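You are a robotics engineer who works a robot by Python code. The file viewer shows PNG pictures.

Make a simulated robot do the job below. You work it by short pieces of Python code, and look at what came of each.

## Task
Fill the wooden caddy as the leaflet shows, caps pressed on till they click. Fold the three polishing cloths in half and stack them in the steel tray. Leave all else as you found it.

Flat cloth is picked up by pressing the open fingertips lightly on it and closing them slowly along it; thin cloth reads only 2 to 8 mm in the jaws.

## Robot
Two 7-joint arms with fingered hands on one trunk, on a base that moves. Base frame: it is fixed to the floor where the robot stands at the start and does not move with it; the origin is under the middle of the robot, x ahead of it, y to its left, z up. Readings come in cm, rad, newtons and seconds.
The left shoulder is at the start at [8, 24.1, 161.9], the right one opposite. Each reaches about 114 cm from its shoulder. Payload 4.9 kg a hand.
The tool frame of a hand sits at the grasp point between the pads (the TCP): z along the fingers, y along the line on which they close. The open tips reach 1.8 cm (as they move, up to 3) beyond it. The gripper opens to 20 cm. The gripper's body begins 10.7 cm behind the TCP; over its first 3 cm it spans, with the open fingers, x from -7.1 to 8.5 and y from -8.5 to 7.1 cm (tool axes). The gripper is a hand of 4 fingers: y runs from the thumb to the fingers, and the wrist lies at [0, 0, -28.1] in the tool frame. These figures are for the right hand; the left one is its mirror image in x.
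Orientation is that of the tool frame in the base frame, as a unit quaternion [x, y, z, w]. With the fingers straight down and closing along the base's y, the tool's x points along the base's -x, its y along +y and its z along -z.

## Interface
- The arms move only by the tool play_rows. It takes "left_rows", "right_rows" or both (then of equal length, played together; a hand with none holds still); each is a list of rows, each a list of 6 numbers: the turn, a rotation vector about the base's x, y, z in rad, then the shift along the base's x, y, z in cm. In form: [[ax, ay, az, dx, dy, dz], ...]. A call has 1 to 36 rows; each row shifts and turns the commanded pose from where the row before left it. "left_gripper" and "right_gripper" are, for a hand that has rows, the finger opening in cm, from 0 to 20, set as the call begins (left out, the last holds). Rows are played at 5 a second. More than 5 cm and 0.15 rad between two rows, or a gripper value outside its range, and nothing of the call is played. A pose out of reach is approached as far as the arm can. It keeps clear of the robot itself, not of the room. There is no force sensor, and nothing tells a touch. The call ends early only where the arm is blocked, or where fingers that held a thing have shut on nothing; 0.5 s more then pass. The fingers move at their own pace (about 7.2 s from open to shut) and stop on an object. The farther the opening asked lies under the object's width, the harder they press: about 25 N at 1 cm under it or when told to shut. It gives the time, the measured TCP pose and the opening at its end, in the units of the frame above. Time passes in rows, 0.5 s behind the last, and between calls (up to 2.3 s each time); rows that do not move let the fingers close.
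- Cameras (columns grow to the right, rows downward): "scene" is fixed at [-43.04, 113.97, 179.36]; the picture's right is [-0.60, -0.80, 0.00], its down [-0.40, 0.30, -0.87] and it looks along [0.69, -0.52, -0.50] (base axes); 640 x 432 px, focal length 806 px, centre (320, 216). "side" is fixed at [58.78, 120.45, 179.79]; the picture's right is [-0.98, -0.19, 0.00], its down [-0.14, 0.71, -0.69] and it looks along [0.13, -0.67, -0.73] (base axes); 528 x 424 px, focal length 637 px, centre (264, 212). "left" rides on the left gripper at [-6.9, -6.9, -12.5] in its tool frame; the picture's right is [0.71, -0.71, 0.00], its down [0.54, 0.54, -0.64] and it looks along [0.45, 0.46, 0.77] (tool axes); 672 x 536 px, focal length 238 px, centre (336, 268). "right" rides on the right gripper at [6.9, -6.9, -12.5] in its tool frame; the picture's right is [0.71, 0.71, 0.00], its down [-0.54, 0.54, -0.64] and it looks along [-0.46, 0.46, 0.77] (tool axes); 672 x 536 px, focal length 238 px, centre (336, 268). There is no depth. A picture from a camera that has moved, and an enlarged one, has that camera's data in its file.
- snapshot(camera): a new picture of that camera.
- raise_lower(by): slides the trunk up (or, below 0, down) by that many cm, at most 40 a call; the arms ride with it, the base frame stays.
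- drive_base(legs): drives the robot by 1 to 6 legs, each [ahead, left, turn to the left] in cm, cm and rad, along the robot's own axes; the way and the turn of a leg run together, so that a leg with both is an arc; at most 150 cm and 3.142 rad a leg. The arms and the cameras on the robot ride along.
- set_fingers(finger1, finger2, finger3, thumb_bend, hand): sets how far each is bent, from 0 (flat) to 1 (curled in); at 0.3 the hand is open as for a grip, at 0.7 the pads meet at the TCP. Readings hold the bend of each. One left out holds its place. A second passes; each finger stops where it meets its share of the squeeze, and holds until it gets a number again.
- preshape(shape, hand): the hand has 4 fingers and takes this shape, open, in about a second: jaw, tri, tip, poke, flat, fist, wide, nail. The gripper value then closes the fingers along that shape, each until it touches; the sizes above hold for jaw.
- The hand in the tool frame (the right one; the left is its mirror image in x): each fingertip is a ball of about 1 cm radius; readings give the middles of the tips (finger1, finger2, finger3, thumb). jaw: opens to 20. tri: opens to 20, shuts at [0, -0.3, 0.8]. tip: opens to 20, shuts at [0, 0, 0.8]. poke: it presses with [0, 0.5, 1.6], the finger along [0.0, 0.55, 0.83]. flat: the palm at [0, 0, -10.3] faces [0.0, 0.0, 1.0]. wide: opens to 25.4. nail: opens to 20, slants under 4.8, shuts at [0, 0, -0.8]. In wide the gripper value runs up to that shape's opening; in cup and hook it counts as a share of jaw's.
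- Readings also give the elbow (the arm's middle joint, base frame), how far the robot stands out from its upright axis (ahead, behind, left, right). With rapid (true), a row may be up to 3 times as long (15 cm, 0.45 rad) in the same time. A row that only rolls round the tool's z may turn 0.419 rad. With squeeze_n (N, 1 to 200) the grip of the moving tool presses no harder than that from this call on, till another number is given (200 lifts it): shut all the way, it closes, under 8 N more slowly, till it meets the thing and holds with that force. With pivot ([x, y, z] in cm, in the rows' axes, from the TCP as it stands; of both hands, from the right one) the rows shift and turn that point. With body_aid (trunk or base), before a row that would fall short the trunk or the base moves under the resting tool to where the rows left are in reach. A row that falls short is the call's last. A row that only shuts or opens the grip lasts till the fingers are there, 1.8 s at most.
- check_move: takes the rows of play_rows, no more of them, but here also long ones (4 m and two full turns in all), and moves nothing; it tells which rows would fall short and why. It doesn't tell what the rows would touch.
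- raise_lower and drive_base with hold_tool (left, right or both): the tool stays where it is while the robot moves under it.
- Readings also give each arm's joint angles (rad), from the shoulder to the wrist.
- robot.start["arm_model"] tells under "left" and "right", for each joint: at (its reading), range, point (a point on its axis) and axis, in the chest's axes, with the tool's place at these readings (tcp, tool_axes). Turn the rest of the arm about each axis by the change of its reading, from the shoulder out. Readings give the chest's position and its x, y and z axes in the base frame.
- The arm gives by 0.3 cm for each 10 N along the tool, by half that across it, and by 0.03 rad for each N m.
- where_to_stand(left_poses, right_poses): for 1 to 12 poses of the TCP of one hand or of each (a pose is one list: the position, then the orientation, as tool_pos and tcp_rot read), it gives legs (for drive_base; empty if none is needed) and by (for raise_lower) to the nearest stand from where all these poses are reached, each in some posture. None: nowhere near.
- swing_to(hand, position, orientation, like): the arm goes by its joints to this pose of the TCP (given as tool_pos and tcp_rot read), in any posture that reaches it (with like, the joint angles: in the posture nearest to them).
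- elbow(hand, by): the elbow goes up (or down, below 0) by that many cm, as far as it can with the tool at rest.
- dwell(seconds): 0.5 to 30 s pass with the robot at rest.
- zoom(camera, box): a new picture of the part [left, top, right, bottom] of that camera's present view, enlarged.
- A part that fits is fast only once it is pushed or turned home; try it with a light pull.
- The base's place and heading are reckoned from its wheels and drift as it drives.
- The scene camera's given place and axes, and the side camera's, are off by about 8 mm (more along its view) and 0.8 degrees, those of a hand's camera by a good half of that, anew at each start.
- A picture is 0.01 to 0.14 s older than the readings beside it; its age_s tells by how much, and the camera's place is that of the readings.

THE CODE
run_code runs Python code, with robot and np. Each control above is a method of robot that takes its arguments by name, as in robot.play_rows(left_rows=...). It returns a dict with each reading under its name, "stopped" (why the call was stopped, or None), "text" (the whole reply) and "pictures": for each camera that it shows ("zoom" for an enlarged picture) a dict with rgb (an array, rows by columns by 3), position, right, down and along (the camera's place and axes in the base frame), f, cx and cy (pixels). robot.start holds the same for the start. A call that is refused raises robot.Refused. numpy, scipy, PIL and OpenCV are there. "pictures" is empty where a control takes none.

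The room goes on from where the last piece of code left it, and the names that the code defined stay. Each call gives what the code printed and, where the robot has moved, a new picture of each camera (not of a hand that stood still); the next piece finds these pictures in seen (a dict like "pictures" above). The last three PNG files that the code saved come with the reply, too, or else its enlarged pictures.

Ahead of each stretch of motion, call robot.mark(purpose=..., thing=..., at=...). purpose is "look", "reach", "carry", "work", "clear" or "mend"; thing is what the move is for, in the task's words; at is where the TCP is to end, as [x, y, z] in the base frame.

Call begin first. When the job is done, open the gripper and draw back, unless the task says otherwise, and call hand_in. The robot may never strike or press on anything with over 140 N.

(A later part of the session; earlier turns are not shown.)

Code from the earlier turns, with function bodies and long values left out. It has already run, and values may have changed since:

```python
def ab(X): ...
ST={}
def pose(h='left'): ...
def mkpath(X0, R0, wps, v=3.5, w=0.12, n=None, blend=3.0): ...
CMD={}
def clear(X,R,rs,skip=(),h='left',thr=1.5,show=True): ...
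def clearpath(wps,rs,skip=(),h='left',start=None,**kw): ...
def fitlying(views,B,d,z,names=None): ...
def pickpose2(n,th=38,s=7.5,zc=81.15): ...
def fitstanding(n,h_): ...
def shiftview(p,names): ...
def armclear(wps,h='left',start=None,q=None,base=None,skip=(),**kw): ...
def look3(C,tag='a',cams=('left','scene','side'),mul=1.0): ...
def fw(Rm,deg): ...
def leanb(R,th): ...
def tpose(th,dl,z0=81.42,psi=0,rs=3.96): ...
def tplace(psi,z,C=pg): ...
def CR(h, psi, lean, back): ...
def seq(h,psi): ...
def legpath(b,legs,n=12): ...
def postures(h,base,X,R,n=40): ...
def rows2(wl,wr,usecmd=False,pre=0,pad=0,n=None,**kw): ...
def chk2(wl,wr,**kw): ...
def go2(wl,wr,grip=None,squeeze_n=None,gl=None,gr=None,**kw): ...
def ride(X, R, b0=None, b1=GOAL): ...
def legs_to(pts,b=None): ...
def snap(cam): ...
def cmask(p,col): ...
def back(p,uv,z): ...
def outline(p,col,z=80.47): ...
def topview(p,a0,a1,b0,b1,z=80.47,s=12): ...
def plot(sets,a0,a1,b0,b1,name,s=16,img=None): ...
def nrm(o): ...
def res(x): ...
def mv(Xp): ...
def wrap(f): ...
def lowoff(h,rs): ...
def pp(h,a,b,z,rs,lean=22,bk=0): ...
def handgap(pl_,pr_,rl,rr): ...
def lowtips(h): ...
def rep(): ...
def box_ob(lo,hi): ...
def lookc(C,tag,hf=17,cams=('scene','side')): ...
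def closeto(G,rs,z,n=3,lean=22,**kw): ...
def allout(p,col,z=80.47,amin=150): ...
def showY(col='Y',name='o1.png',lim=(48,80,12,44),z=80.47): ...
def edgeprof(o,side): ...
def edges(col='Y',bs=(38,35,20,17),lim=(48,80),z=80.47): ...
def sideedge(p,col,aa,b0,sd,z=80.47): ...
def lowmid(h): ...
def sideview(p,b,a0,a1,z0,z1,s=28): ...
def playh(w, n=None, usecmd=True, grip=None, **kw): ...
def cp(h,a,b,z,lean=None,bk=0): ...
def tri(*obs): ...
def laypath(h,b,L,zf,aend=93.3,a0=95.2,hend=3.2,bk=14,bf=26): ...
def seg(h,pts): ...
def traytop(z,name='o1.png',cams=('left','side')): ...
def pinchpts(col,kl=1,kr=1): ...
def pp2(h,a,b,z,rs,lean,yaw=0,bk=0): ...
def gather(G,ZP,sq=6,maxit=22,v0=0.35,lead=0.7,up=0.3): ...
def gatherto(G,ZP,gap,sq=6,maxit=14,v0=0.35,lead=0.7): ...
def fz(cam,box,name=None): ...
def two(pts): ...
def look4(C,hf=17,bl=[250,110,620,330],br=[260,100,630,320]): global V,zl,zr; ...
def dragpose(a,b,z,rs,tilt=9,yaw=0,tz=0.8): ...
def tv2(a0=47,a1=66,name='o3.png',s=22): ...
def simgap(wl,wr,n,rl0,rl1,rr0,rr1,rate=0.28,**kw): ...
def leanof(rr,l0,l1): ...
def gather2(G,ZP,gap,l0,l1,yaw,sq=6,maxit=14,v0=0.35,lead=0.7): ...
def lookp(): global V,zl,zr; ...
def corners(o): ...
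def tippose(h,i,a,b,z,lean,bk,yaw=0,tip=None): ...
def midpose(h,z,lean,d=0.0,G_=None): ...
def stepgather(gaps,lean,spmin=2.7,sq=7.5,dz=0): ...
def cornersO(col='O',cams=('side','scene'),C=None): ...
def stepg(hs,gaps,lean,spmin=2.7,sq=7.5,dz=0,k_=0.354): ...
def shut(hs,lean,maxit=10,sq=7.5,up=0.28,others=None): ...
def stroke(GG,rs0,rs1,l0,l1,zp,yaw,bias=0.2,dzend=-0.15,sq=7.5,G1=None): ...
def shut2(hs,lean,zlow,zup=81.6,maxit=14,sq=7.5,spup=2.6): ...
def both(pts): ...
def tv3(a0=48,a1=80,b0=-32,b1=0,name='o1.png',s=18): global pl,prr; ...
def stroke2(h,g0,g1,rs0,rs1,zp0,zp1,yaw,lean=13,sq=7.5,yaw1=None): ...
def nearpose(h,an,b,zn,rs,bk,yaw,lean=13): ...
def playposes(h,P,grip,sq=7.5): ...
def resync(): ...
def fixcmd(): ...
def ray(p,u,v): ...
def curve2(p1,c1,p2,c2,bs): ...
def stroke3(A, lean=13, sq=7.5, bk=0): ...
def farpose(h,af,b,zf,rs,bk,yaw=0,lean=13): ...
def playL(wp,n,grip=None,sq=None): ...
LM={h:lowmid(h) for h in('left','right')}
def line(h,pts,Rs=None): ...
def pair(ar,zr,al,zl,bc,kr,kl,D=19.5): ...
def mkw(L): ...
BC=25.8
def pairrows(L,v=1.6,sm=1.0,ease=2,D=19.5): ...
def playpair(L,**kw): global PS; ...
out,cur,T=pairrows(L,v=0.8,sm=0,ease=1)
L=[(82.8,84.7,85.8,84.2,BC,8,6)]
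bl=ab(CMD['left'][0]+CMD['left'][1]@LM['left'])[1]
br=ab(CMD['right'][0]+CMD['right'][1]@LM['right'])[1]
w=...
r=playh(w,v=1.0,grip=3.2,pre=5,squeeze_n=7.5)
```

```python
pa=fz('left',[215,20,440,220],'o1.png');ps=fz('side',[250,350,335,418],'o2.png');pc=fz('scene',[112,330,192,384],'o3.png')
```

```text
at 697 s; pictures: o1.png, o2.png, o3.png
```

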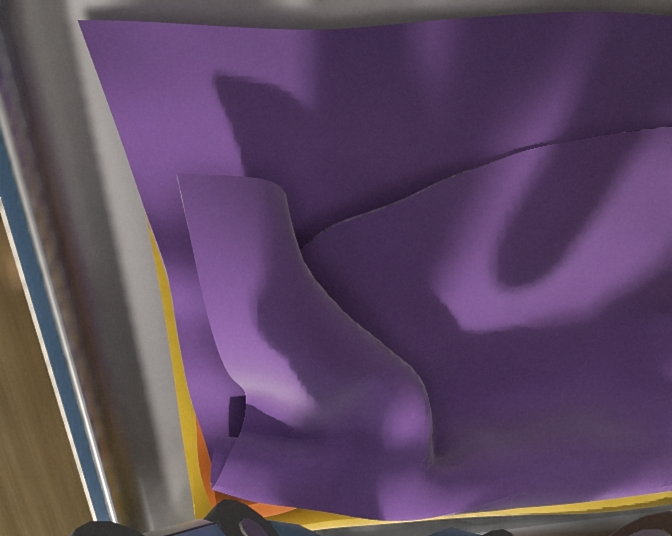

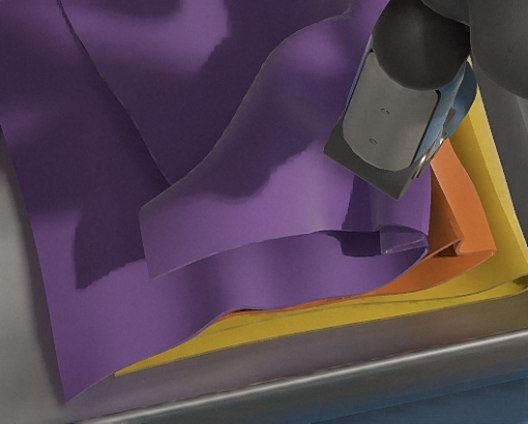

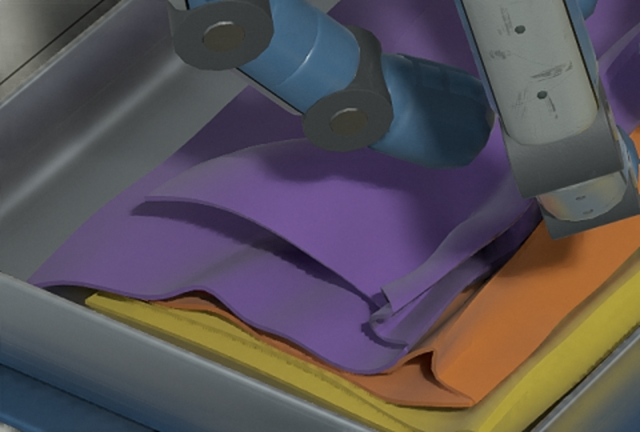

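```python
c1=tri((pa,178,175),(ps,149,279),(pc,146,198));c2=tri((pa,285,190),(ps,140,210));c0=tri((pa,79,20),(ps,65,402),(pc,30,285));tri((pa,215,488),(ps,380,228),(pc,383,289))
X,R=pose('left');T=np.array(ST['left_fingertips']);print([(i,ab(X+R@t).round(1).tolist()) for i,t in enumerate(T)])
for i,lean,bk in[(0,13,-8),(0,5,-5),(1,13,12),(1,10,20),(2,-15,15),(2,-20,20),(3,-15,-5)]:
    for rs in (2.6,1.3):
        t=T[i]*[rs/2.6,rs/2.6,1];P=tippose('left',i,92.4,38.4,82.6,lean,bk,tip=t)
        zs_=[round(float((P[0]+P[1]@(q*[rs/2.6,rs/2.6,1]))[2]),1) for q in T]
        print(i,lean,bk,rs,zs_,clear(*P,[rs]*4,('table',),'left',3.0,False))
```

```text
[90.94 37.98 83.58] res [0.05, 0.05, 0.03]
[90.62 35.51 82.76] res [0.04, 0.04]
[93.57 39.57 81.04] res [0.12, 0.07, 0.18]
[84.15 38.18 84.05] res [0.44, 0.58, 0.23]
[(0, [82.9, 36.5, 88.0]), (1, [79.2, 36.5, 88.2]), (2, [79.2, 32.8, 88.9]), (3, [82.8, 32.9, 89.0])]
0 13 -8 2.6 [82.6, 83.2, 83.9, 83.5] {'leaflet': (0.78, 6), 'tray': (-0.1, 3)}
0 13 -8 1.3 [82.6, 83.0, 83.3, 83.1] {'leaflet': (-0.16, 6), 'tray': (-0.17, 3)}
0 5 -5 2.6 [82.6, 83.0, 83.2, 83.0] {'leaflet': (1.72, 6), 'tray': (0.33, 3)}
0 5 -5 1.3 [82.6, 82.9, 82.9, 82.9] {'leaflet': (0.84, 6), 'tray': (0.16, 3)}
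1 13 12 2.6 [83.2, 82.6, 83.3, 84.2] {'leaflet': (1.58, 3), 'tray': (-0.9, 0)}
1 13 12 1.3 [82.9, 82.6, 82.9, 83.4] {'leaflet': (2.76, 3), 'tray': (-0.31, 1)}
1 10 20 2.6 [83.7, 82.6, 83.1, 84.4] {'leaflet': (2.22, 0), 'tray': (-0.42, 0)}
1 10 20 1.3 [83.1, 82.6, 82.8, 83.5] {'tray': (-0.34, 1)}
2 -15 15 2.6 [84.5, 83.6, 82.6, 83.7] {'leaflet': (1.97, 3), 'tray': (-0.58, 0)}
2 -15 15 1.3 [83.6, 83.2, 82.6, 83.2] {'tray': (-0.29, 0)}
2 -20 20 2.6 [85.1, 83.9, 82.6, 84.0] {'leaflet': (2.34, 3), 'tray': (-0.27, 0)}
2 -20 20 1.3 [83.8, 83.3, 82.6, 83.3] {'tray': (-0.15, 0)}
3 -15 -5 2.6 [83.5, 83.9, 82.8, 82.6] {'leaflet': (1.65, 6), 'tray': (-0.42, 0)}
3 -15 -5 1.3 [83.0, 83.2, 82.6, 82.6] {'leaflet': (0.72, 6), 'tray': (-0.29, 0)}
at 697 s; pictures: none, as the robot has not moved
```

```python
tp=lambda a,b,z,lean=8,bk=-3:tippose('left',0,a,b,z,lean,bk,tip=T[0])
w1=[tp(86.5,36.7,87.3,10,-1),tp(89.6,36.9,85.2),tp(89.85,37.0,82.75)]
w2=[tp(91.0,37.6,82.65,7),tp(92.3,38.2,82.5,6)]
clearpath(w1+w2,[2.6]*4,skip=('table',),h='left',start=CMD['left'],v=1.0)
robot.mark(purpose='reach',thing='purple polishing cloth',at=list(map(float,w1[-1][0])))
r=playh({'left':w1},n=8,blend=1.2);print(r['stopped']);rep()
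pa=fz('left',[215,80,440,280],'o1.png');pc=fz('scene',[112,330,192,384],'o2.png')
```

```text
clearance 15 rows {'tray': (0.3, 3, 14)}
None
left gap 3.23 rs [2.65 2.59 2.6  2.58] low [[86.23, 37.05, 84.63], [89.9, 37.11, 84.31]] up [[86.28, 33.36, 84.99], [89.91, 33.44, 84.92]] err [0.05 0.11 1.55]
right gap 3.19 rs [2.6  2.56 2.56 2.7 ] low [[76.07, 15.19, 90.73], [79.75, 15.29, 90.78]] up [[76.11, 18.86, 91.59], [79.79, 18.81, 91.58]] err [-0.03  0.11  0.08]
at 699 s; pictures: scene, left, side, o1.png, o2.png
```

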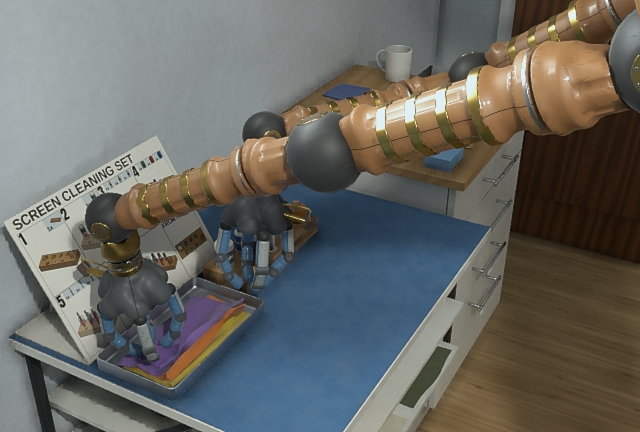

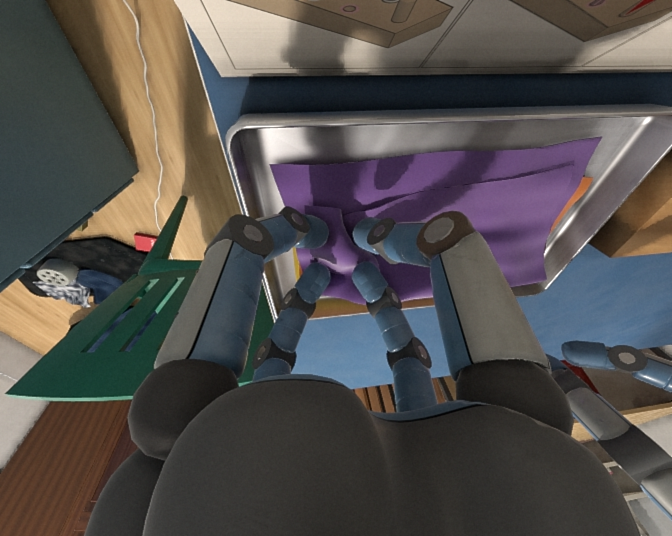

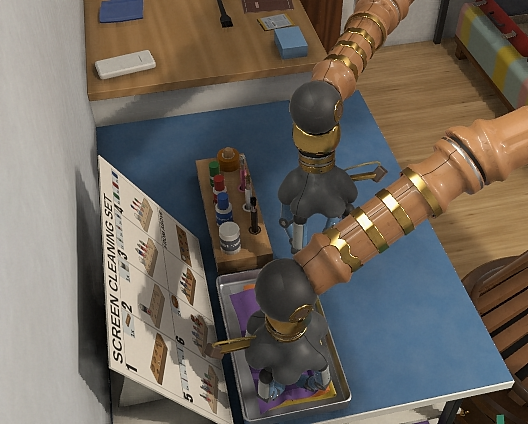

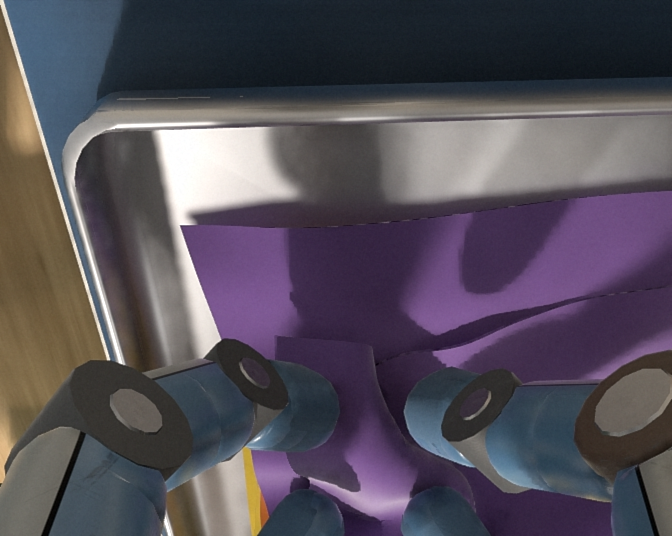

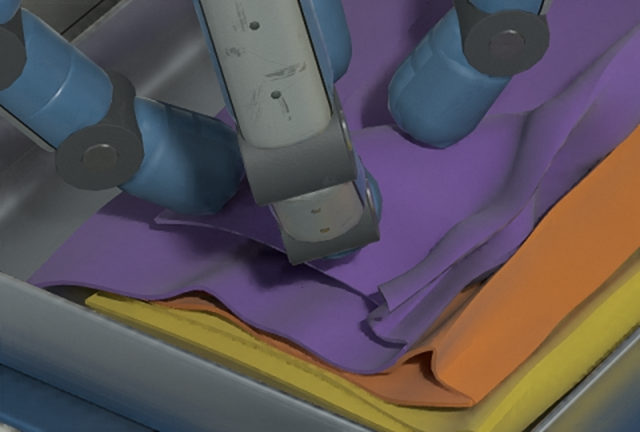

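```python
print(r['text'][-700:]);print(ST['left_joint angles'],ST['left_elbow'],ST['trunk travel left (down, up)'])
print(clear(*pose('left'),[2.6]*4,(),'left',6.0,False))
print(robot.check_move(left_rows=[[0]*6,[0,0,0,0,0,-0.5]])['text'])
fz('side',[170,300,290,396],'o1.png');fz('scene',[50,220,200,321],'o2.png')
```

```text
.2 cm and 0.0 rad)
right_tool_pos: [64.75, 46.58, 91.94]
right_tcp_rot: [0.187, 0.976, 0.092, -0.063]
right_finger_gap: 3.19
right_shape: jaw
right_bend: [0.64, 0.64, 0.64, 0.64]
right_fingertips: [[2.6, -0.02, 0.78], [-0.03, 2.56, 0.77], [-2.56, -0.01, 0.77], [-0.04, -2.7, 0.8]]
right_joint angles: [0.319, 0.899, -1.363, 1.222, 1.016, -1.332, 0.091]
right_elbow: [52.8, 1.8, 124.9]
left joints allow a turn about the tool's z of: [5.061, -0.873]
trunk travel left (down, up): [-53.8, 30.2]
robot x, y, heading: [-0.11, 10.93, 0.456]
stands out: [98.0, 30.0, 33.0, 41.0]
chest position: [1.14, 11.56, 152.05]
chest axes: [[0.8987, 0.4386, -0.0059], [-0.4386, 0.8987, 0.0001], [0.0053, 0.0025, 1.0]]
[-0.145, 1.112, 1.613, 0.298, -1.335, -1.201, 2.075] [33.8, 52.5, 132.1] [-53.8, 30.2]
{'table': (3.08, 0), 'leaflet': (5.35, 6), 'tray': (2.33, 3)}
every row is in reach
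left fingertips at the last pose, as now bent (base frame): [[67.3, 69.6, 84.0], [63.9, 68.2, 84.3], [65.4, 64.8, 84.8], [68.8, 66.3, 84.6]]
at 699 s; pictures: scene, side, o1.png, o2.png
```

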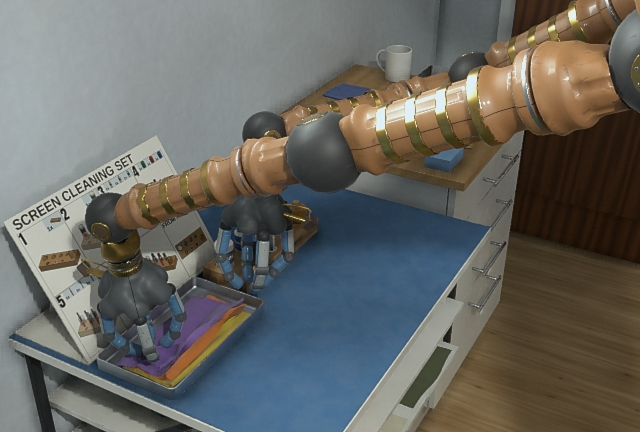

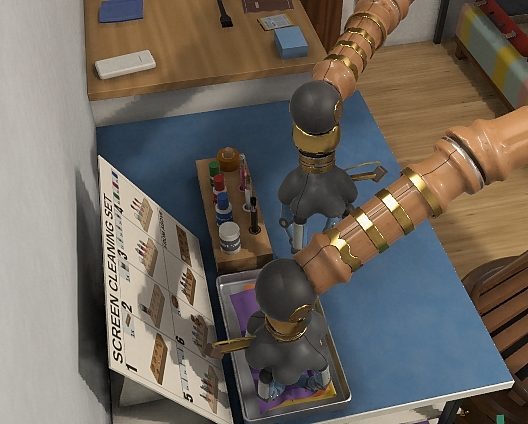

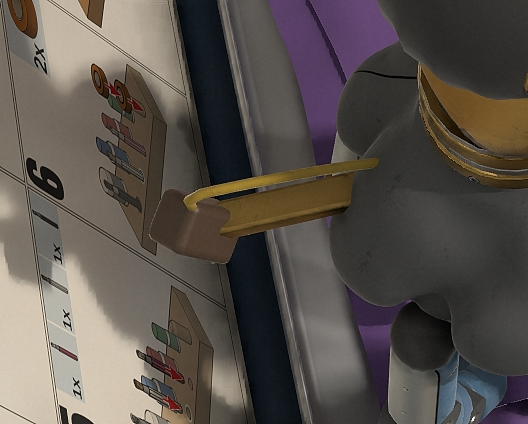

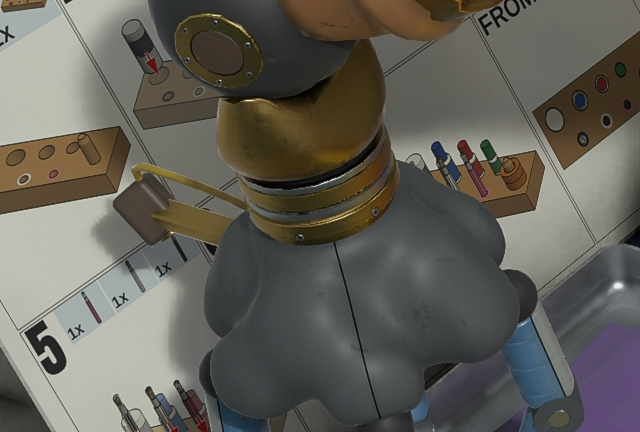

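```python
print([l for l in r['text'].split('\n') if 'short' in l or 'reach' in l])
fixcmd()
for bk in (3,5,7,9,12):
    w1=[tp(89.9,37.05,82.75+0.064*bk*0.7,7,bk)];w2=[tp(92.3,38.2,82.5+0.064*bk*0.7,6,bk+1)]
    print(bk,robot.check_move(left_rows=mkpath(*CMD['left'],w1+w2,n=8))['text'].split('\n')[0][:150]);clearpath(w1+w2,[2.6]*4,skip=('table',),h='left',start=CMD['left'],v=1.0);armclear(w1+w2,'left',v=1.0)
```

```text
['left hand out of reach, approached as far as the arm can: row 7 (row 7: the arm is stretched; short by 1.2 cm and 0.0 rad)']
left cmd-old [-0.38  0.06  1.76] pose-cmd [ 0.43  0.05 -0.22] rot pose/old [ 0.  0. -0.]
right cmd-old [-0.    0.22  0.11] pose-cmd [-0.02 -0.1  -0.03] rot pose/old [-0. -0. -0.]
3 left hand would fall short: row 8 (row 8: the arm is stretched; short by 0.4 cm and 0.0 rad; the last pose is in reach with the trunk moved by -5.0 cm
clearance 7 rows {'tray': (0.22, 3, 6)}
7 rows; min [-0.25  1.09  1.68  0.19 -1.63 -1.15  1.95] max [-0.09  1.11  1.86  0.48 -1.35 -1.    2.13] end [-0.09  1.1   1.86  0.19 -1.63 -1.    2.11] err 0.64 elbow [ 32.02  54.32 131.06] forearm {}
5 every row is in reach
clearance 7 rows {'tray': (0.19, 3, 6)}
7 rows; min [-0.31  1.08  1.67  0.19 -1.43 -1.15  1.86] max [-0.09  1.11  1.78  0.59 -1.29 -1.    2.13] end [-0.12  1.08  1.67  0.25 -1.39 -1.    2.07] err 0.32 elbow [ 32.49  53.24 130.96] forearm {}
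7 every row is in reach
clearance 7 rows {'tray': (0.19, 3, 6)}
7 rows; min [-0.36  1.09  1.65  0.19 -1.41 -1.14  1.8 ] max [-0.09  1.11  1.78  0.68 -1.23 -0.99  2.13] end [-0.24  1.09  1.72  0.48 -1.29 -0.99  1.92] err 0.19 elbow [ 34.3   48.73 130.98] forearm {}
9 every row is in reach
clearance 7 rows {'tray': (0.15, 3, 6)}
7 rows; min [-0.4   1.08  1.63  0.19 -1.39 -1.14  1.74] max [-0.09  1.1   1.77  0.76 -1.15 -0.98  2.13] end [-0.3   1.08  1.72  0.59 -1.21 -0.98  1.84] err 0.10 elbow [ 34.86  46.42 130.75] forearm {}
12 every row is in reach
clearance 7 rows {'tray': (0.02, 3, 6)}
7 rows; min [-0.43  1.07  1.6   0.19 -1.36 -1.15  1.68] max [-0.09  1.1   1.77  0.82 -1.07 -0.96  2.12] end [-0.37  1.07  1.73  0.7  -1.1  -0.96  1.74] err 0.02 elbow [ 35.2   43.85 130.32] forearm {}
at 699 s; pictures: scene, side
```

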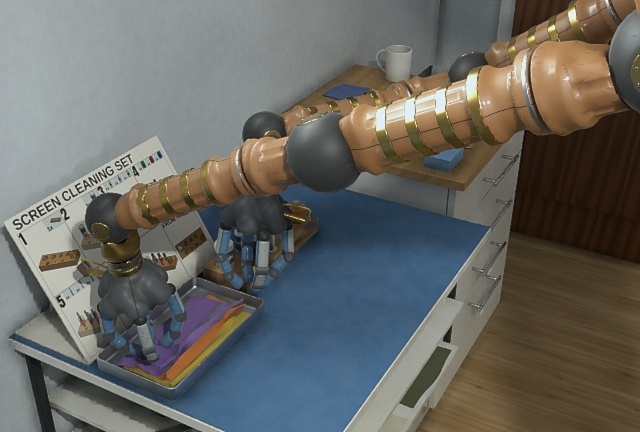

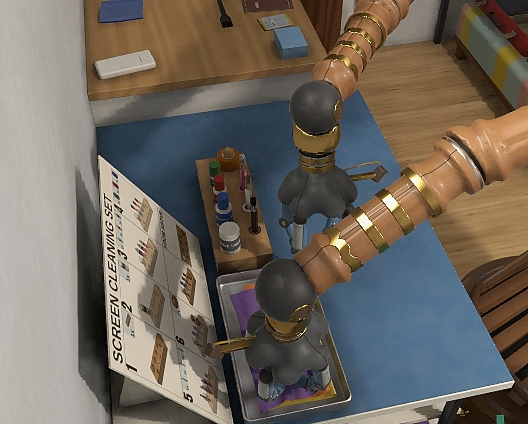

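```python
w1=[tp(89.9,37.05,83.05,7,6)];w2=[tp(91.1,37.65,83.0,6.5,6.5),tp(92.3,38.2,82.9,6,7)]
robot.mark(purpose='work',thing='purple polishing cloth',at=list(map(float,w2[-1][0])))
r=playh({'left':w1},n=3);print(r['stopped']);rep()
r=playh({'left':w2},n=6);print(r['stopped']);rep()
pa=fz('left',[215,100,440,300],'o1.png');pc=fz('scene',[105,325,195,386],'o2.png');ps=fz('side',[245,350,335,422],'o3.png')
```

```text
None
left gap 3.23 rs [2.65 2.59 2.6  2.58] low [[86.29, 37.02, 82.78], [89.96, 37.07, 83.03]] up [[86.29, 33.33, 83.12], [89.88, 33.4, 83.61]] err [ 0.06  0.03 -0.01]
right gap 3.19 rs [2.6  2.56 2.56 2.7 ] low [[76.07, 15.22, 90.72], [79.75, 15.32, 90.77]] up [[76.11, 18.89, 91.58], [79.79, 18.84, 91.57]] err [-0.02 -0.07 -0.04]
None
left gap 3.19 rs [2.65 2.68 2.6  2.58] low [[88.66, 38.16, 82.6], [92.34, 38.1, 82.92]] up [[88.67, 34.34, 82.87], [92.26, 34.41, 83.43]] err [ 0.04 -0.1   0.03]
right gap 3.19 rs [2.6  2.56 2.56 2.7 ] low [[76.06, 15.2, 90.72], [79.74, 15.29, 90.77]] up [[76.1, 18.86, 91.58], [79.78, 18.81, 91.57]] err [-0.03 -0.1  -0.04]
at 702 s; pictures: scene, left, side, o1.png, o2.png, o3.png
```

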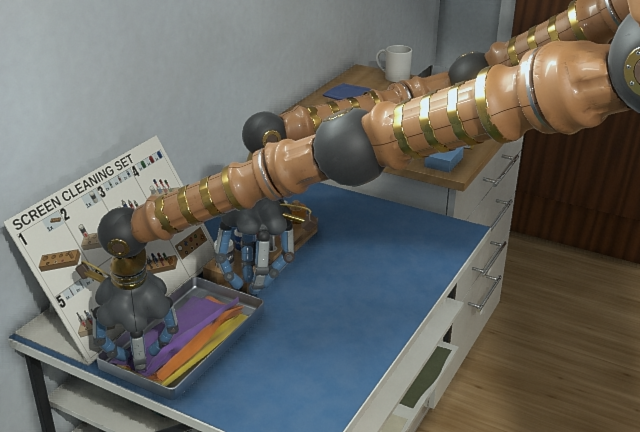

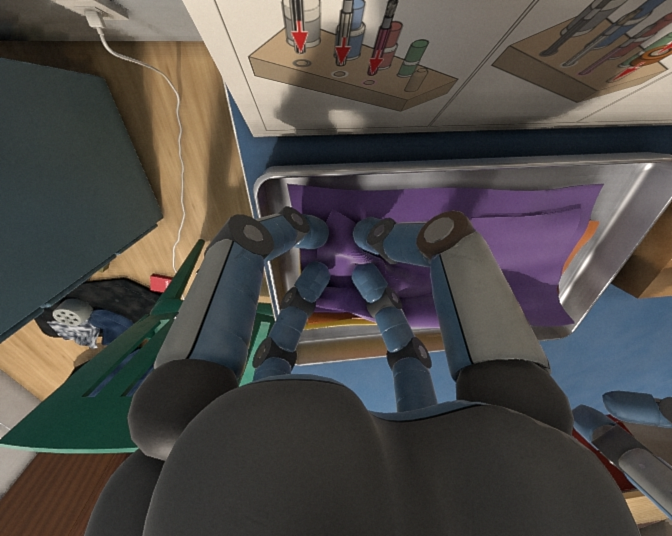

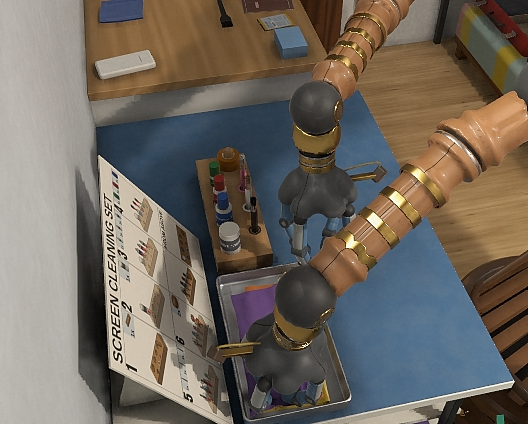

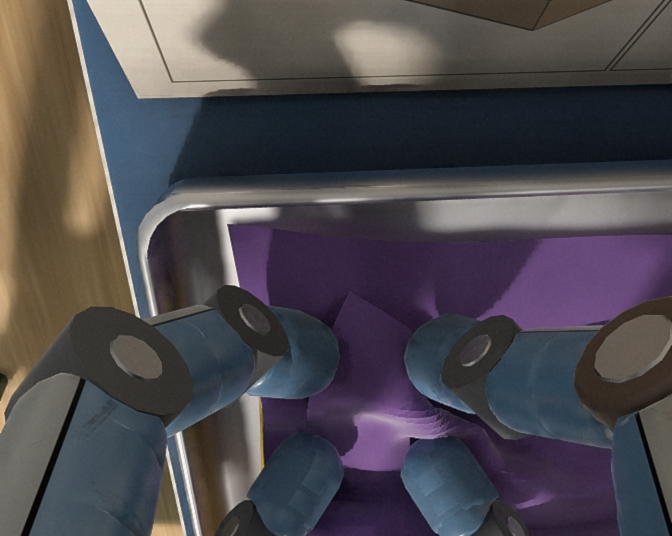

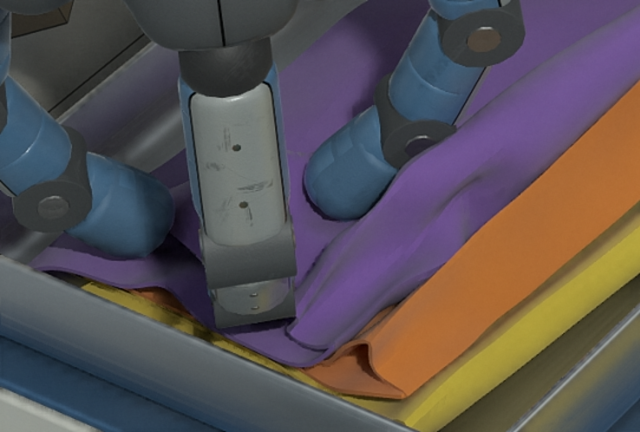

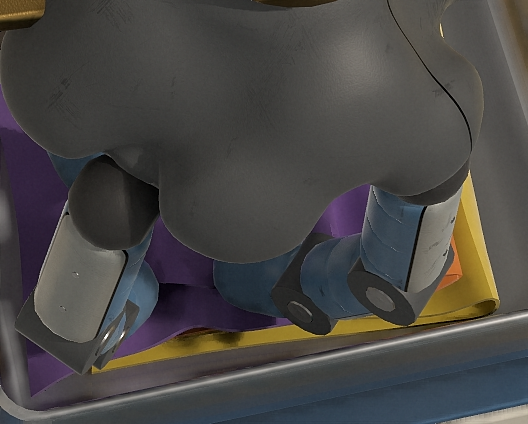

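```python
w=[tp(92.0,38.0,85.2,7,8),tp(89.5,37.2,88.5,9,6),tp(85,36.5,90.5,12,3)]
robot.mark(purpose='clear',thing='purple polishing cloth',at=list(map(float,w[-1][0])))
r=playh({'left':w},v=1.6,blend=1.5);print(r['stopped']);rep()
traytop(82.0);pc=fz('scene',[105,310,215,385],'o2.png');ps=fz('side',[225,330,340,422],'o3.png')
```

```text
None
left gap 3.19 rs [2.65 2.65 2.6  2.58] low [[81.3, 36.42, 90.33], [85.04, 36.44, 90.44]] up [[81.36, 32.75, 91.04], [84.97, 32.83, 91.34]] err [ 0.04 -0.05 -0.05]
right gap 3.19 rs [2.6  2.56 2.56 2.7 ] low [[76.07, 15.19, 90.72], [79.75, 15.29, 90.77]] up [[76.11, 18.86, 91.58], [79.79, 18.81, 91.57]] err [-0.02 -0.1  -0.04]
at 705 s; pictures: scene, left, side, o1.png, o2.png, o3.png
```

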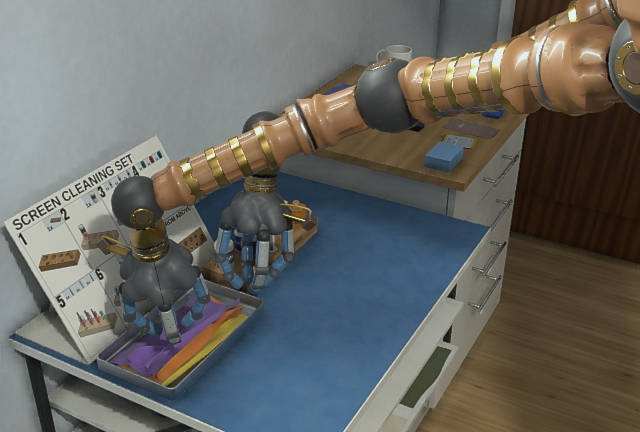

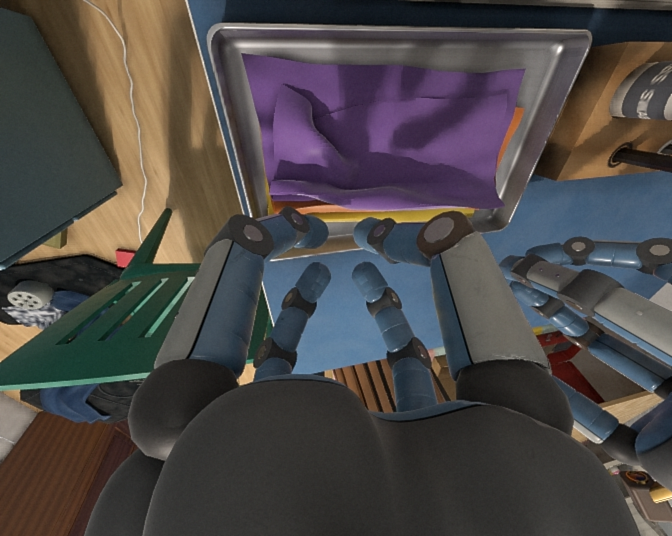

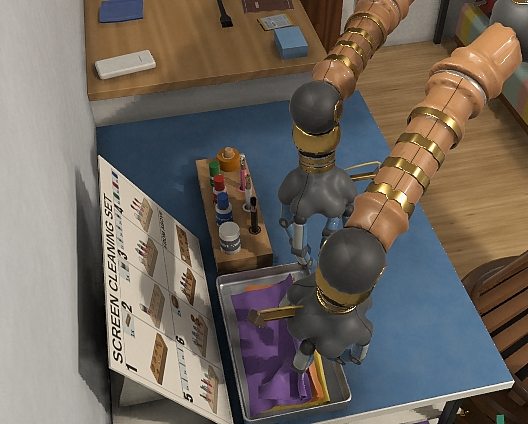

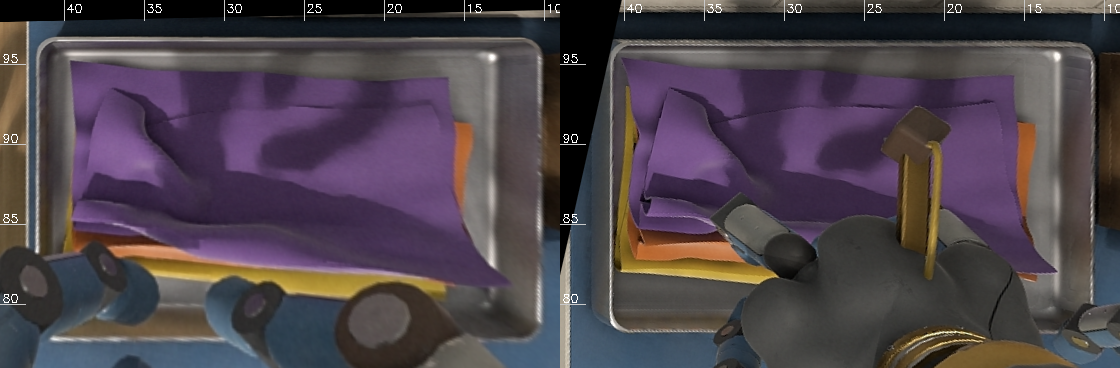

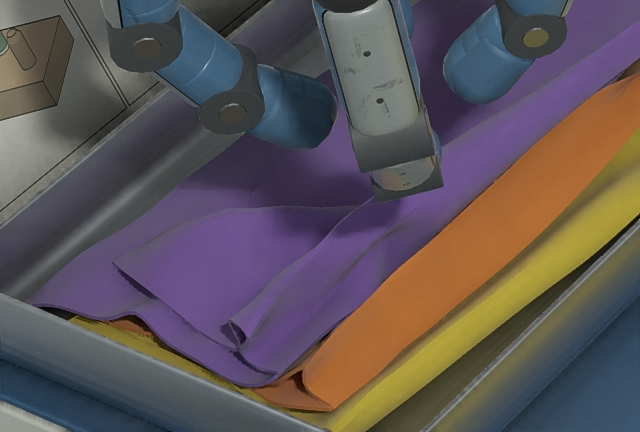

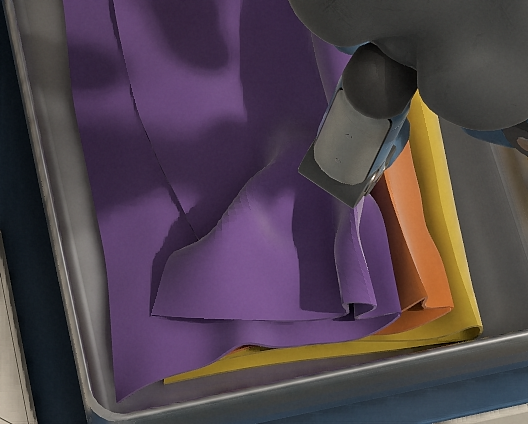

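```python
pa=fz('left',[225,40,425,220],'o1.png')
```

```text
at 705 s; pictures: o1.png
```

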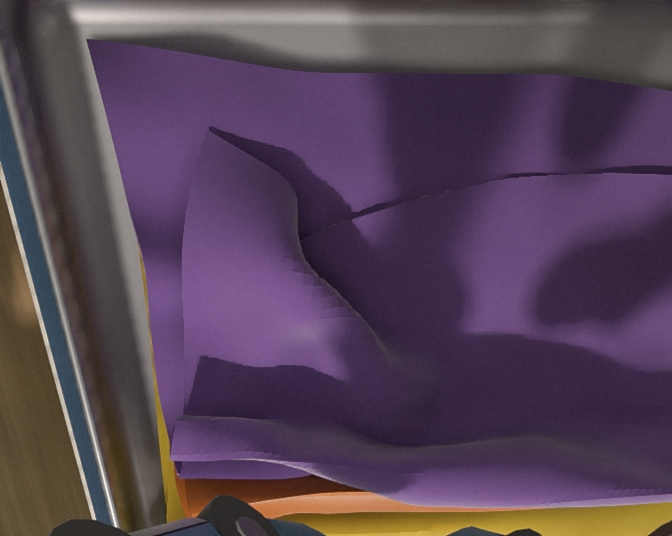

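```python
print('corner');tri((pa,209,127),(ps,151,316),(pc,112,263))
print('lobe tip');tri((pa,294,187),(ps,168,256))
print('bottom corner');tri((pa,87,39),(ps,116,400),(pc,31,303))
print('ruck');tri((pa,177,416),(ps,343,304),(pc,222,326));tri((pa,170,458),(ps,375,306));tri((pa,176,475),(ps,400,311),(pc,277,374))
curve2(pa,[(294,187),(298,240),(312,272),(360,320),(392,357)],pc,[(112,263),(180,226),(230,210),(290,205),(345,206)],(35,34.5,34,33.5,33))
```

```text
corner
[93.54 37.04 81.6 ] res [0.05, 0.03, 0.03]
lobe tip
[92.35 34.99 81.86] res [0.09, 0.09]
bottom corner
[95.24 39.53 80.97] res [0.21, 0.13, 0.33]
ruck
[86.95 39.07 83.37] res [0.03, 0.11, 0.12]
[85.85 39.44 83.65] res [0.02, 0.02]
[84.85 39.36 82.48] res [0.12, 0.1, 0.05]
35 [90.79 35.   83.21] d 0.01
34.5 [90.08 34.5  83.36] d 0.01
34 [89.6  34.   83.25] d 0.04
33.5 [89.11 33.5  83.23] d 0.02
33 [88.55 33.   83.08] d 0.02
at 705 s; pictures: none, as the robot has not moved
```

```python
t1=lambda a,b,z,lean=10,bk=16:tippose('left',1,a,b,z,lean,bk,tip=T[1])
w=[t1(87.0,33.6,87.5,11,10),t1(90.1,32.5,85.2),t1(90.3,32.6,83.3),t1(90.9,36.2,83.25,8,16)]
clearpath(w,[2.6]*4,skip=('table',),h='left',start=CMD['left'],v=1.0)
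print(robot.check_move(left_rows=mkpath(*CMD['left'],w,n=14))['text'].split('\n')[0][:150])
print(handgap(w[2],pose('right'),2.6,2.6))
```

```text
clearance 19 rows {'tray': (0.9, 0, 18)}
every row is in reach
5.467783754055855
at 705 s; pictures: scene, side
```

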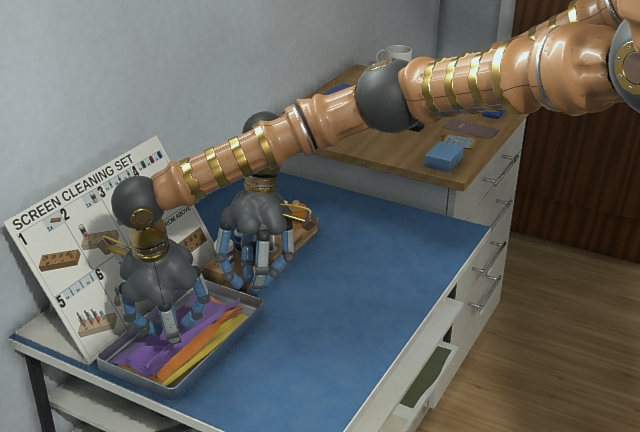

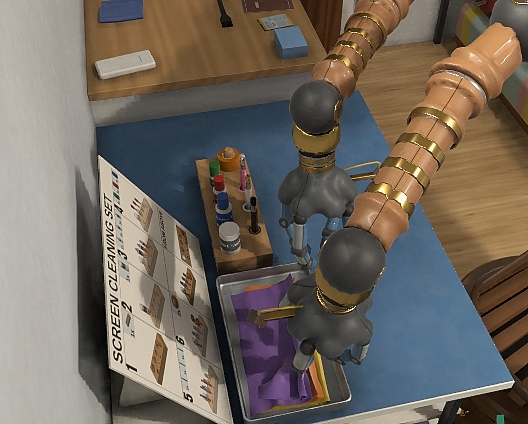

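```python
t2=lambda a,b,z,lean=-14,bk=14:tippose('left',2,a,b,z,lean,bk,tip=T[2])
w=[t2(86.0,32.6,88.5,0,9),t2(90.1,32.4,85.3,-12),t2(90.3,32.6,83.2),t2(90.9,36.2,83.15)]
clearpath(w,[2.6]*4,skip=('table',),h='left',start=CMD['left'],v=1.0)
wr=[pp2('right',70,5,97,4,8),pp2('right',58,-8,102,6,5)]
chk2(w[:3],wr,v=2.5)
print(robot.check_move(left_rows=mkpath(*CMD['left'],w,n=16))['text'].split('\n')[0][:150])
simgap(w[:3],wr,14,2.6,2.6,2.6,6)
```

```text
clearance 18 rows {'tray': (0.51, 0, 17)}
15 rows: every row is in reach
left fingertips at the last pose, as now bent (base frame): [[71.4, 70.6, 85.0], [68.1, 69.1, 84.2], [69.7, 66.0, 83.3], [73.0, 67.4, 84.3]]
right fingertips at the last pose, as now bent (base frame): [[52.3, 20.6, 102.6], [55.6, 22.1, 102.6], [57.0, 18.8, 102.2], [53.7, 17.3, 102.2]]
every row is in reach
gaps [8.7, 9.2, 10.5, 12.4, 13.8, 15.3, 17.1, 19.2, 21.4, 22.2, 23.3, 24.7, 26.0, 26.7] {('left', 'tray'): (1.46, 0, 13)}
at 705 s; pictures: scene, side
```

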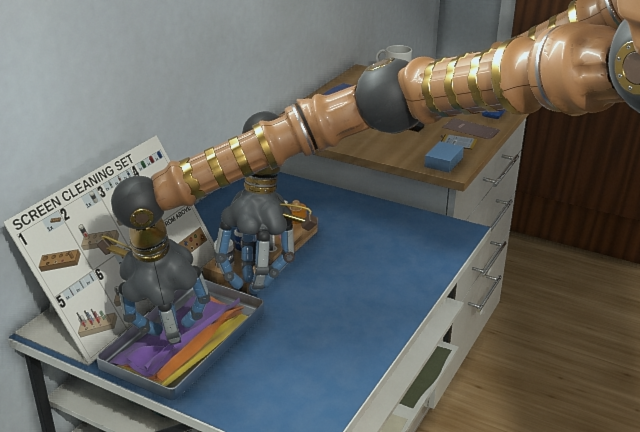

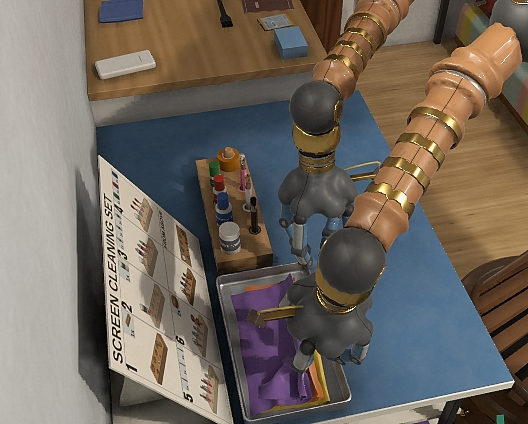

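```python
robot.mark(purpose='reach',thing='purple polishing cloth',at=list(map(float,w[2][0])))
r=playh({'left':w[:3],'right':wr},n=14,blend=1.0,grip={'left':3.2,'right':10.0});print(r['stopped']);rep()
robot.mark(purpose='work',thing='purple polishing cloth',at=list(map(float,w[3][0])))
r=playh({'left':w[3:]},n=7);print(r['stopped']);rep()
pa=fz('left',[215,110,455,310],'o1.png');pc=fz('scene',[105,320,205,388],'o2.png');ps=fz('side',[240,345,335,422],'o3.png')
```

```text
None
left gap 3.19 rs [2.65 2.65 2.6  2.58] low [[90.02, 36.13, 84.14], [93.66, 36.2, 84.99]] up [[90.35, 32.53, 83.21], [93.84, 32.56, 84.23]] err [ 0.05 -0.07  0.01]
right gap 9.96 rs [5.97 5.94 5.89 5.91] low [[53.81, -8.09, 102.04], [62.12, -8.03, 102.03]] up [[53.78, 0.38, 102.69], [62.16, 0.28, 102.77]] err [-0.05 -0.11 -0.01]
None
left gap 3.19 rs [2.65 2.65 2.6  2.58] low [[90.62, 39.73, 84.14], [94.27, 39.8, 84.99]] up [[90.96, 36.12, 83.21], [94.44, 36.16, 84.23]] err [ 0.06 -0.07  0.06]
right gap 9.96 rs [5.97 5.94 5.89 5.91] low [[53.81, -8.1, 102.04], [62.11, -8.04, 102.03]] up [[53.78, 0.37, 102.69], [62.16, 0.28, 102.77]] err [-0.05 -0.12 -0.01]
at 711 s; pictures: scene, right, left, side, o1.png, o2.png, o3.png
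```

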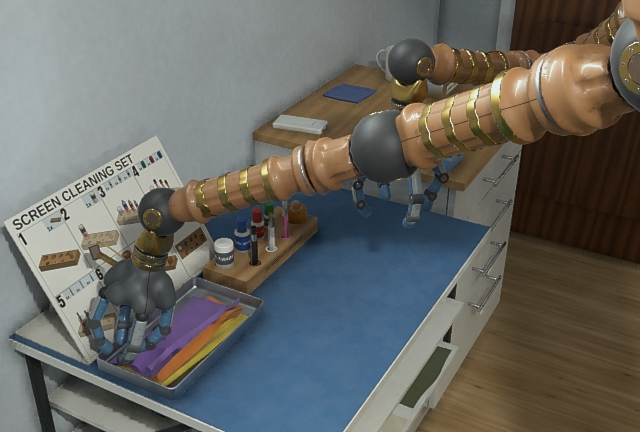

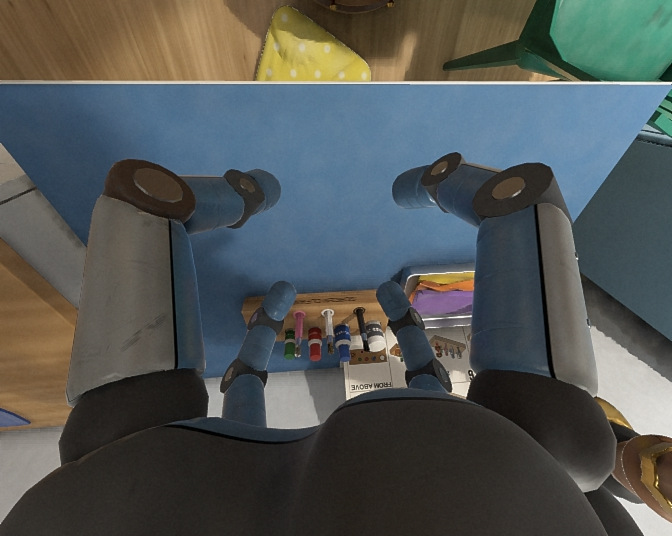

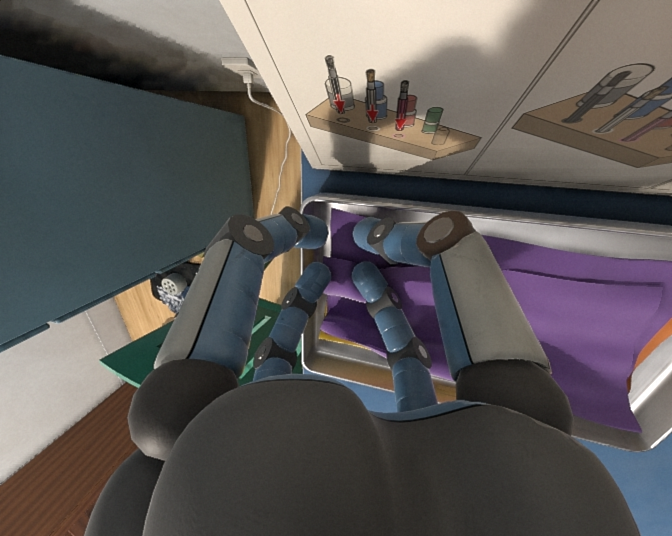

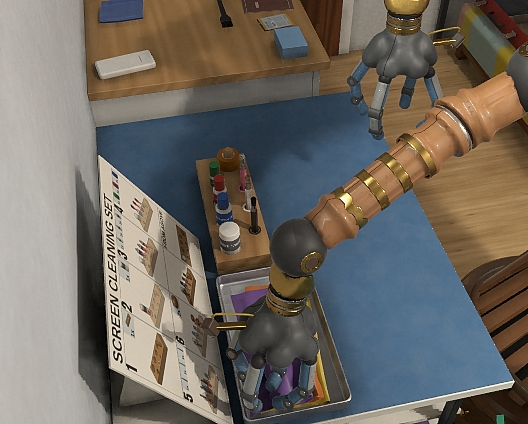

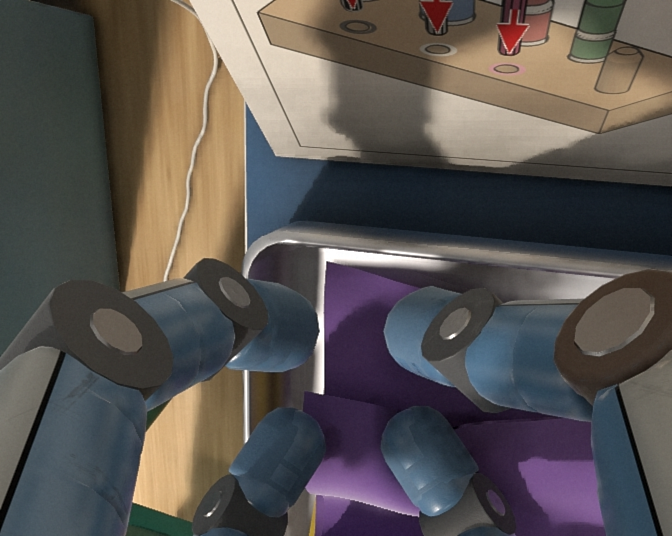

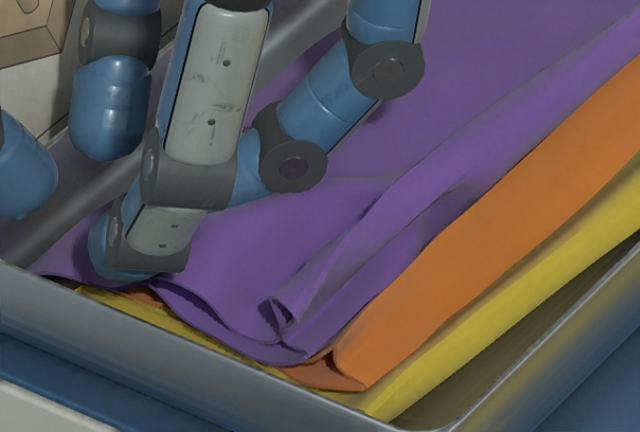

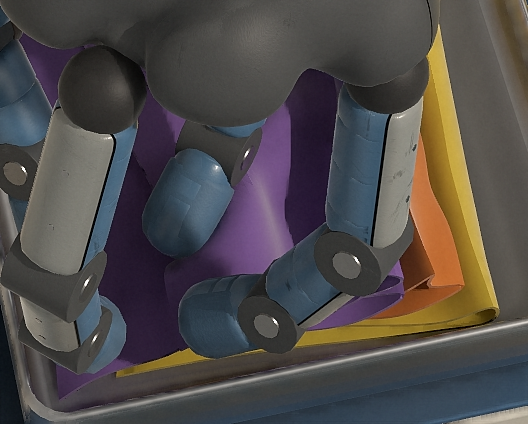

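```python
w=[t2(90.7,36.0,85.0),t2(88.3,36.0,86.6,-12,12)]
robot.mark(purpose='clear',thing='purple polishing cloth',at=list(map(float,w[-1][0])))
r=playh({'left':w},v=1.2,blend=1.0);print(r['stopped']);rep()
pa=fz('left',[215,110,455,310],'o1.png');pc=fz('scene',[105,320,205,388],'o2.png');ps=fz('side',[240,345,335,422],'o3.png')
```

```text
None
left gap 3.19 rs [2.65 2.65 2.6  2.58] low [[88.05, 39.64, 87.4], [91.72, 39.72, 88.12]] up [[88.34, 36.01, 86.57], [91.86, 36.06, 87.47]] err [ 0.03  0.02 -0.03]
right gap 9.96 rs [5.97 5.94 5.89 5.91] low [[53.81, -8.09, 102.04], [62.12, -8.03, 102.03]] up [[53.78, 0.38, 102.69], [62.16, 0.28, 102.77]] err [-0.05 -0.11 -0.01]
at 713 s; pictures: scene, left, side, o1.png, o2.png, o3.png
```

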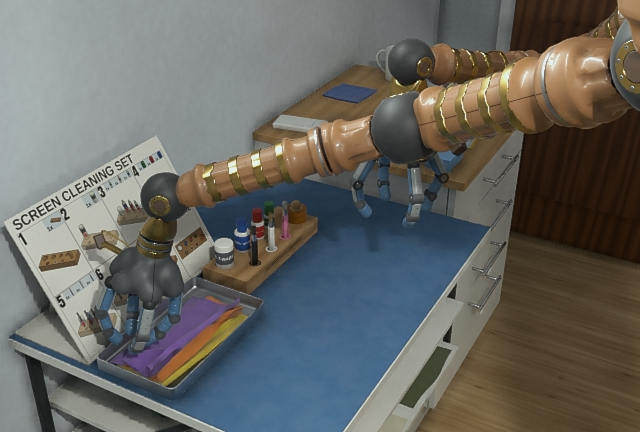

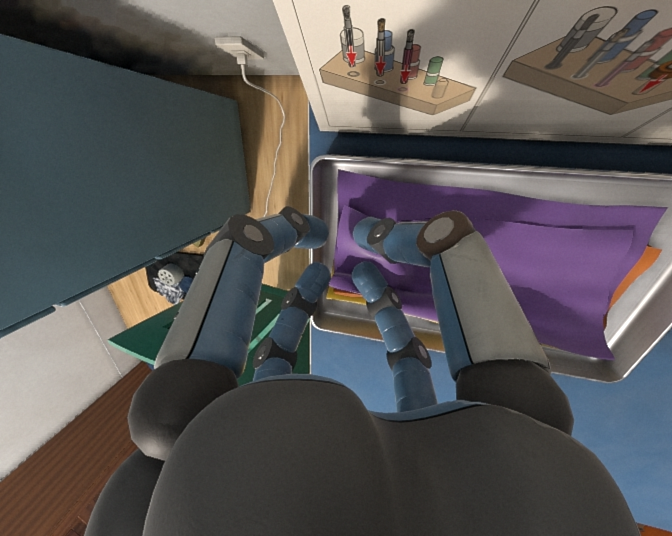

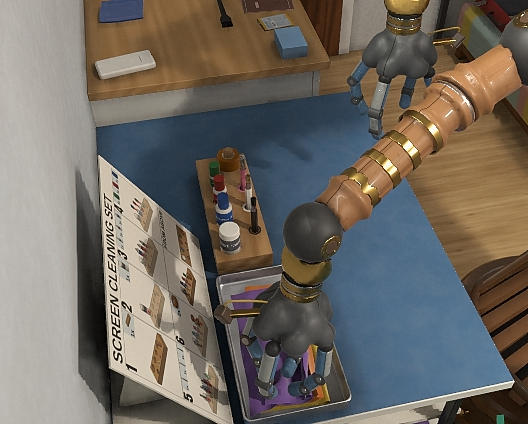

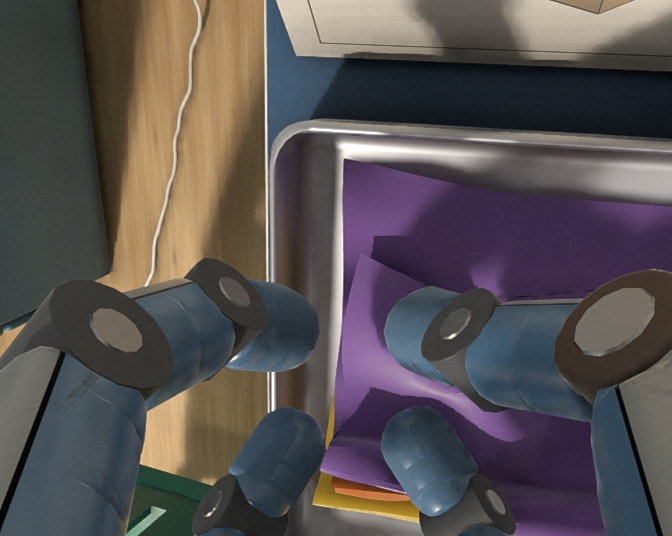

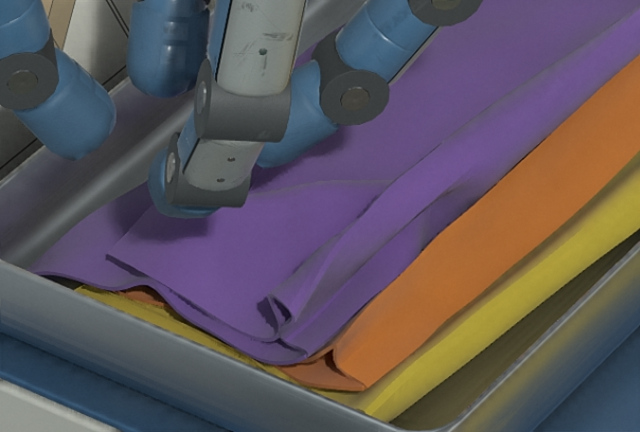

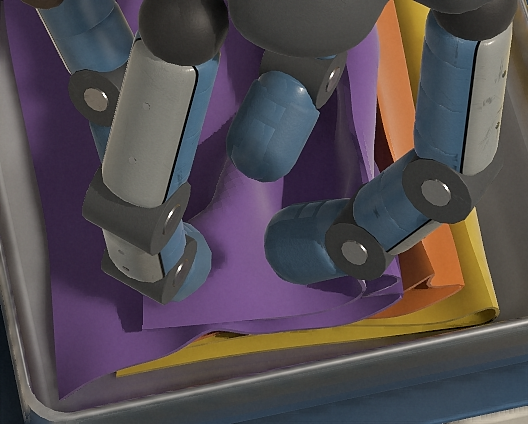

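```python
c1=tri((pa,360,254),(ps,142,329),(pc,106,256));c0=tri((pa,344,159),(ps,59,399),(pc,31,272));print(c1-c0,np.linalg.norm((c1-c0)[:2]))
```

```text
[92.57 38.73 82.2 ] res [0.04, 0.07, 0.04]
[95.25 39.55 80.92] res [0.16, 0.15, 0.3]
[-2.68 -0.83  1.28] 2.800170307162272
at 713 s; pictures: none, as the robot has not moved
```

```python
for lean,bk in((-14,14),(-16,18),(-18,21)):
    w=[t2(89.6,35.9,84.4,lean,bk),t2(89.9,35.9,83.2,lean,bk),t2(91.9,36.1,82.95,lean,bk)]
    clearpath(w,[2.6]*4,skip=('table',),h='left',start=CMD['left'],v=0.7)
    print(robot.check_move(left_rows=mkpath(*CMD['left'],w,n=10))['text'].split('\n')[0][:150])
```

```text
clearance 11 rows {'tray': (-0.05, 0, 10)}
every row is in reach
clearance 10 rows {'tray': (0.18, 0, 9)}
every row is in reach
clearance 10 rows {'tray': (0.36, 0, 9)}
every row is in reach
at 713 s; pictures: scene, side
```

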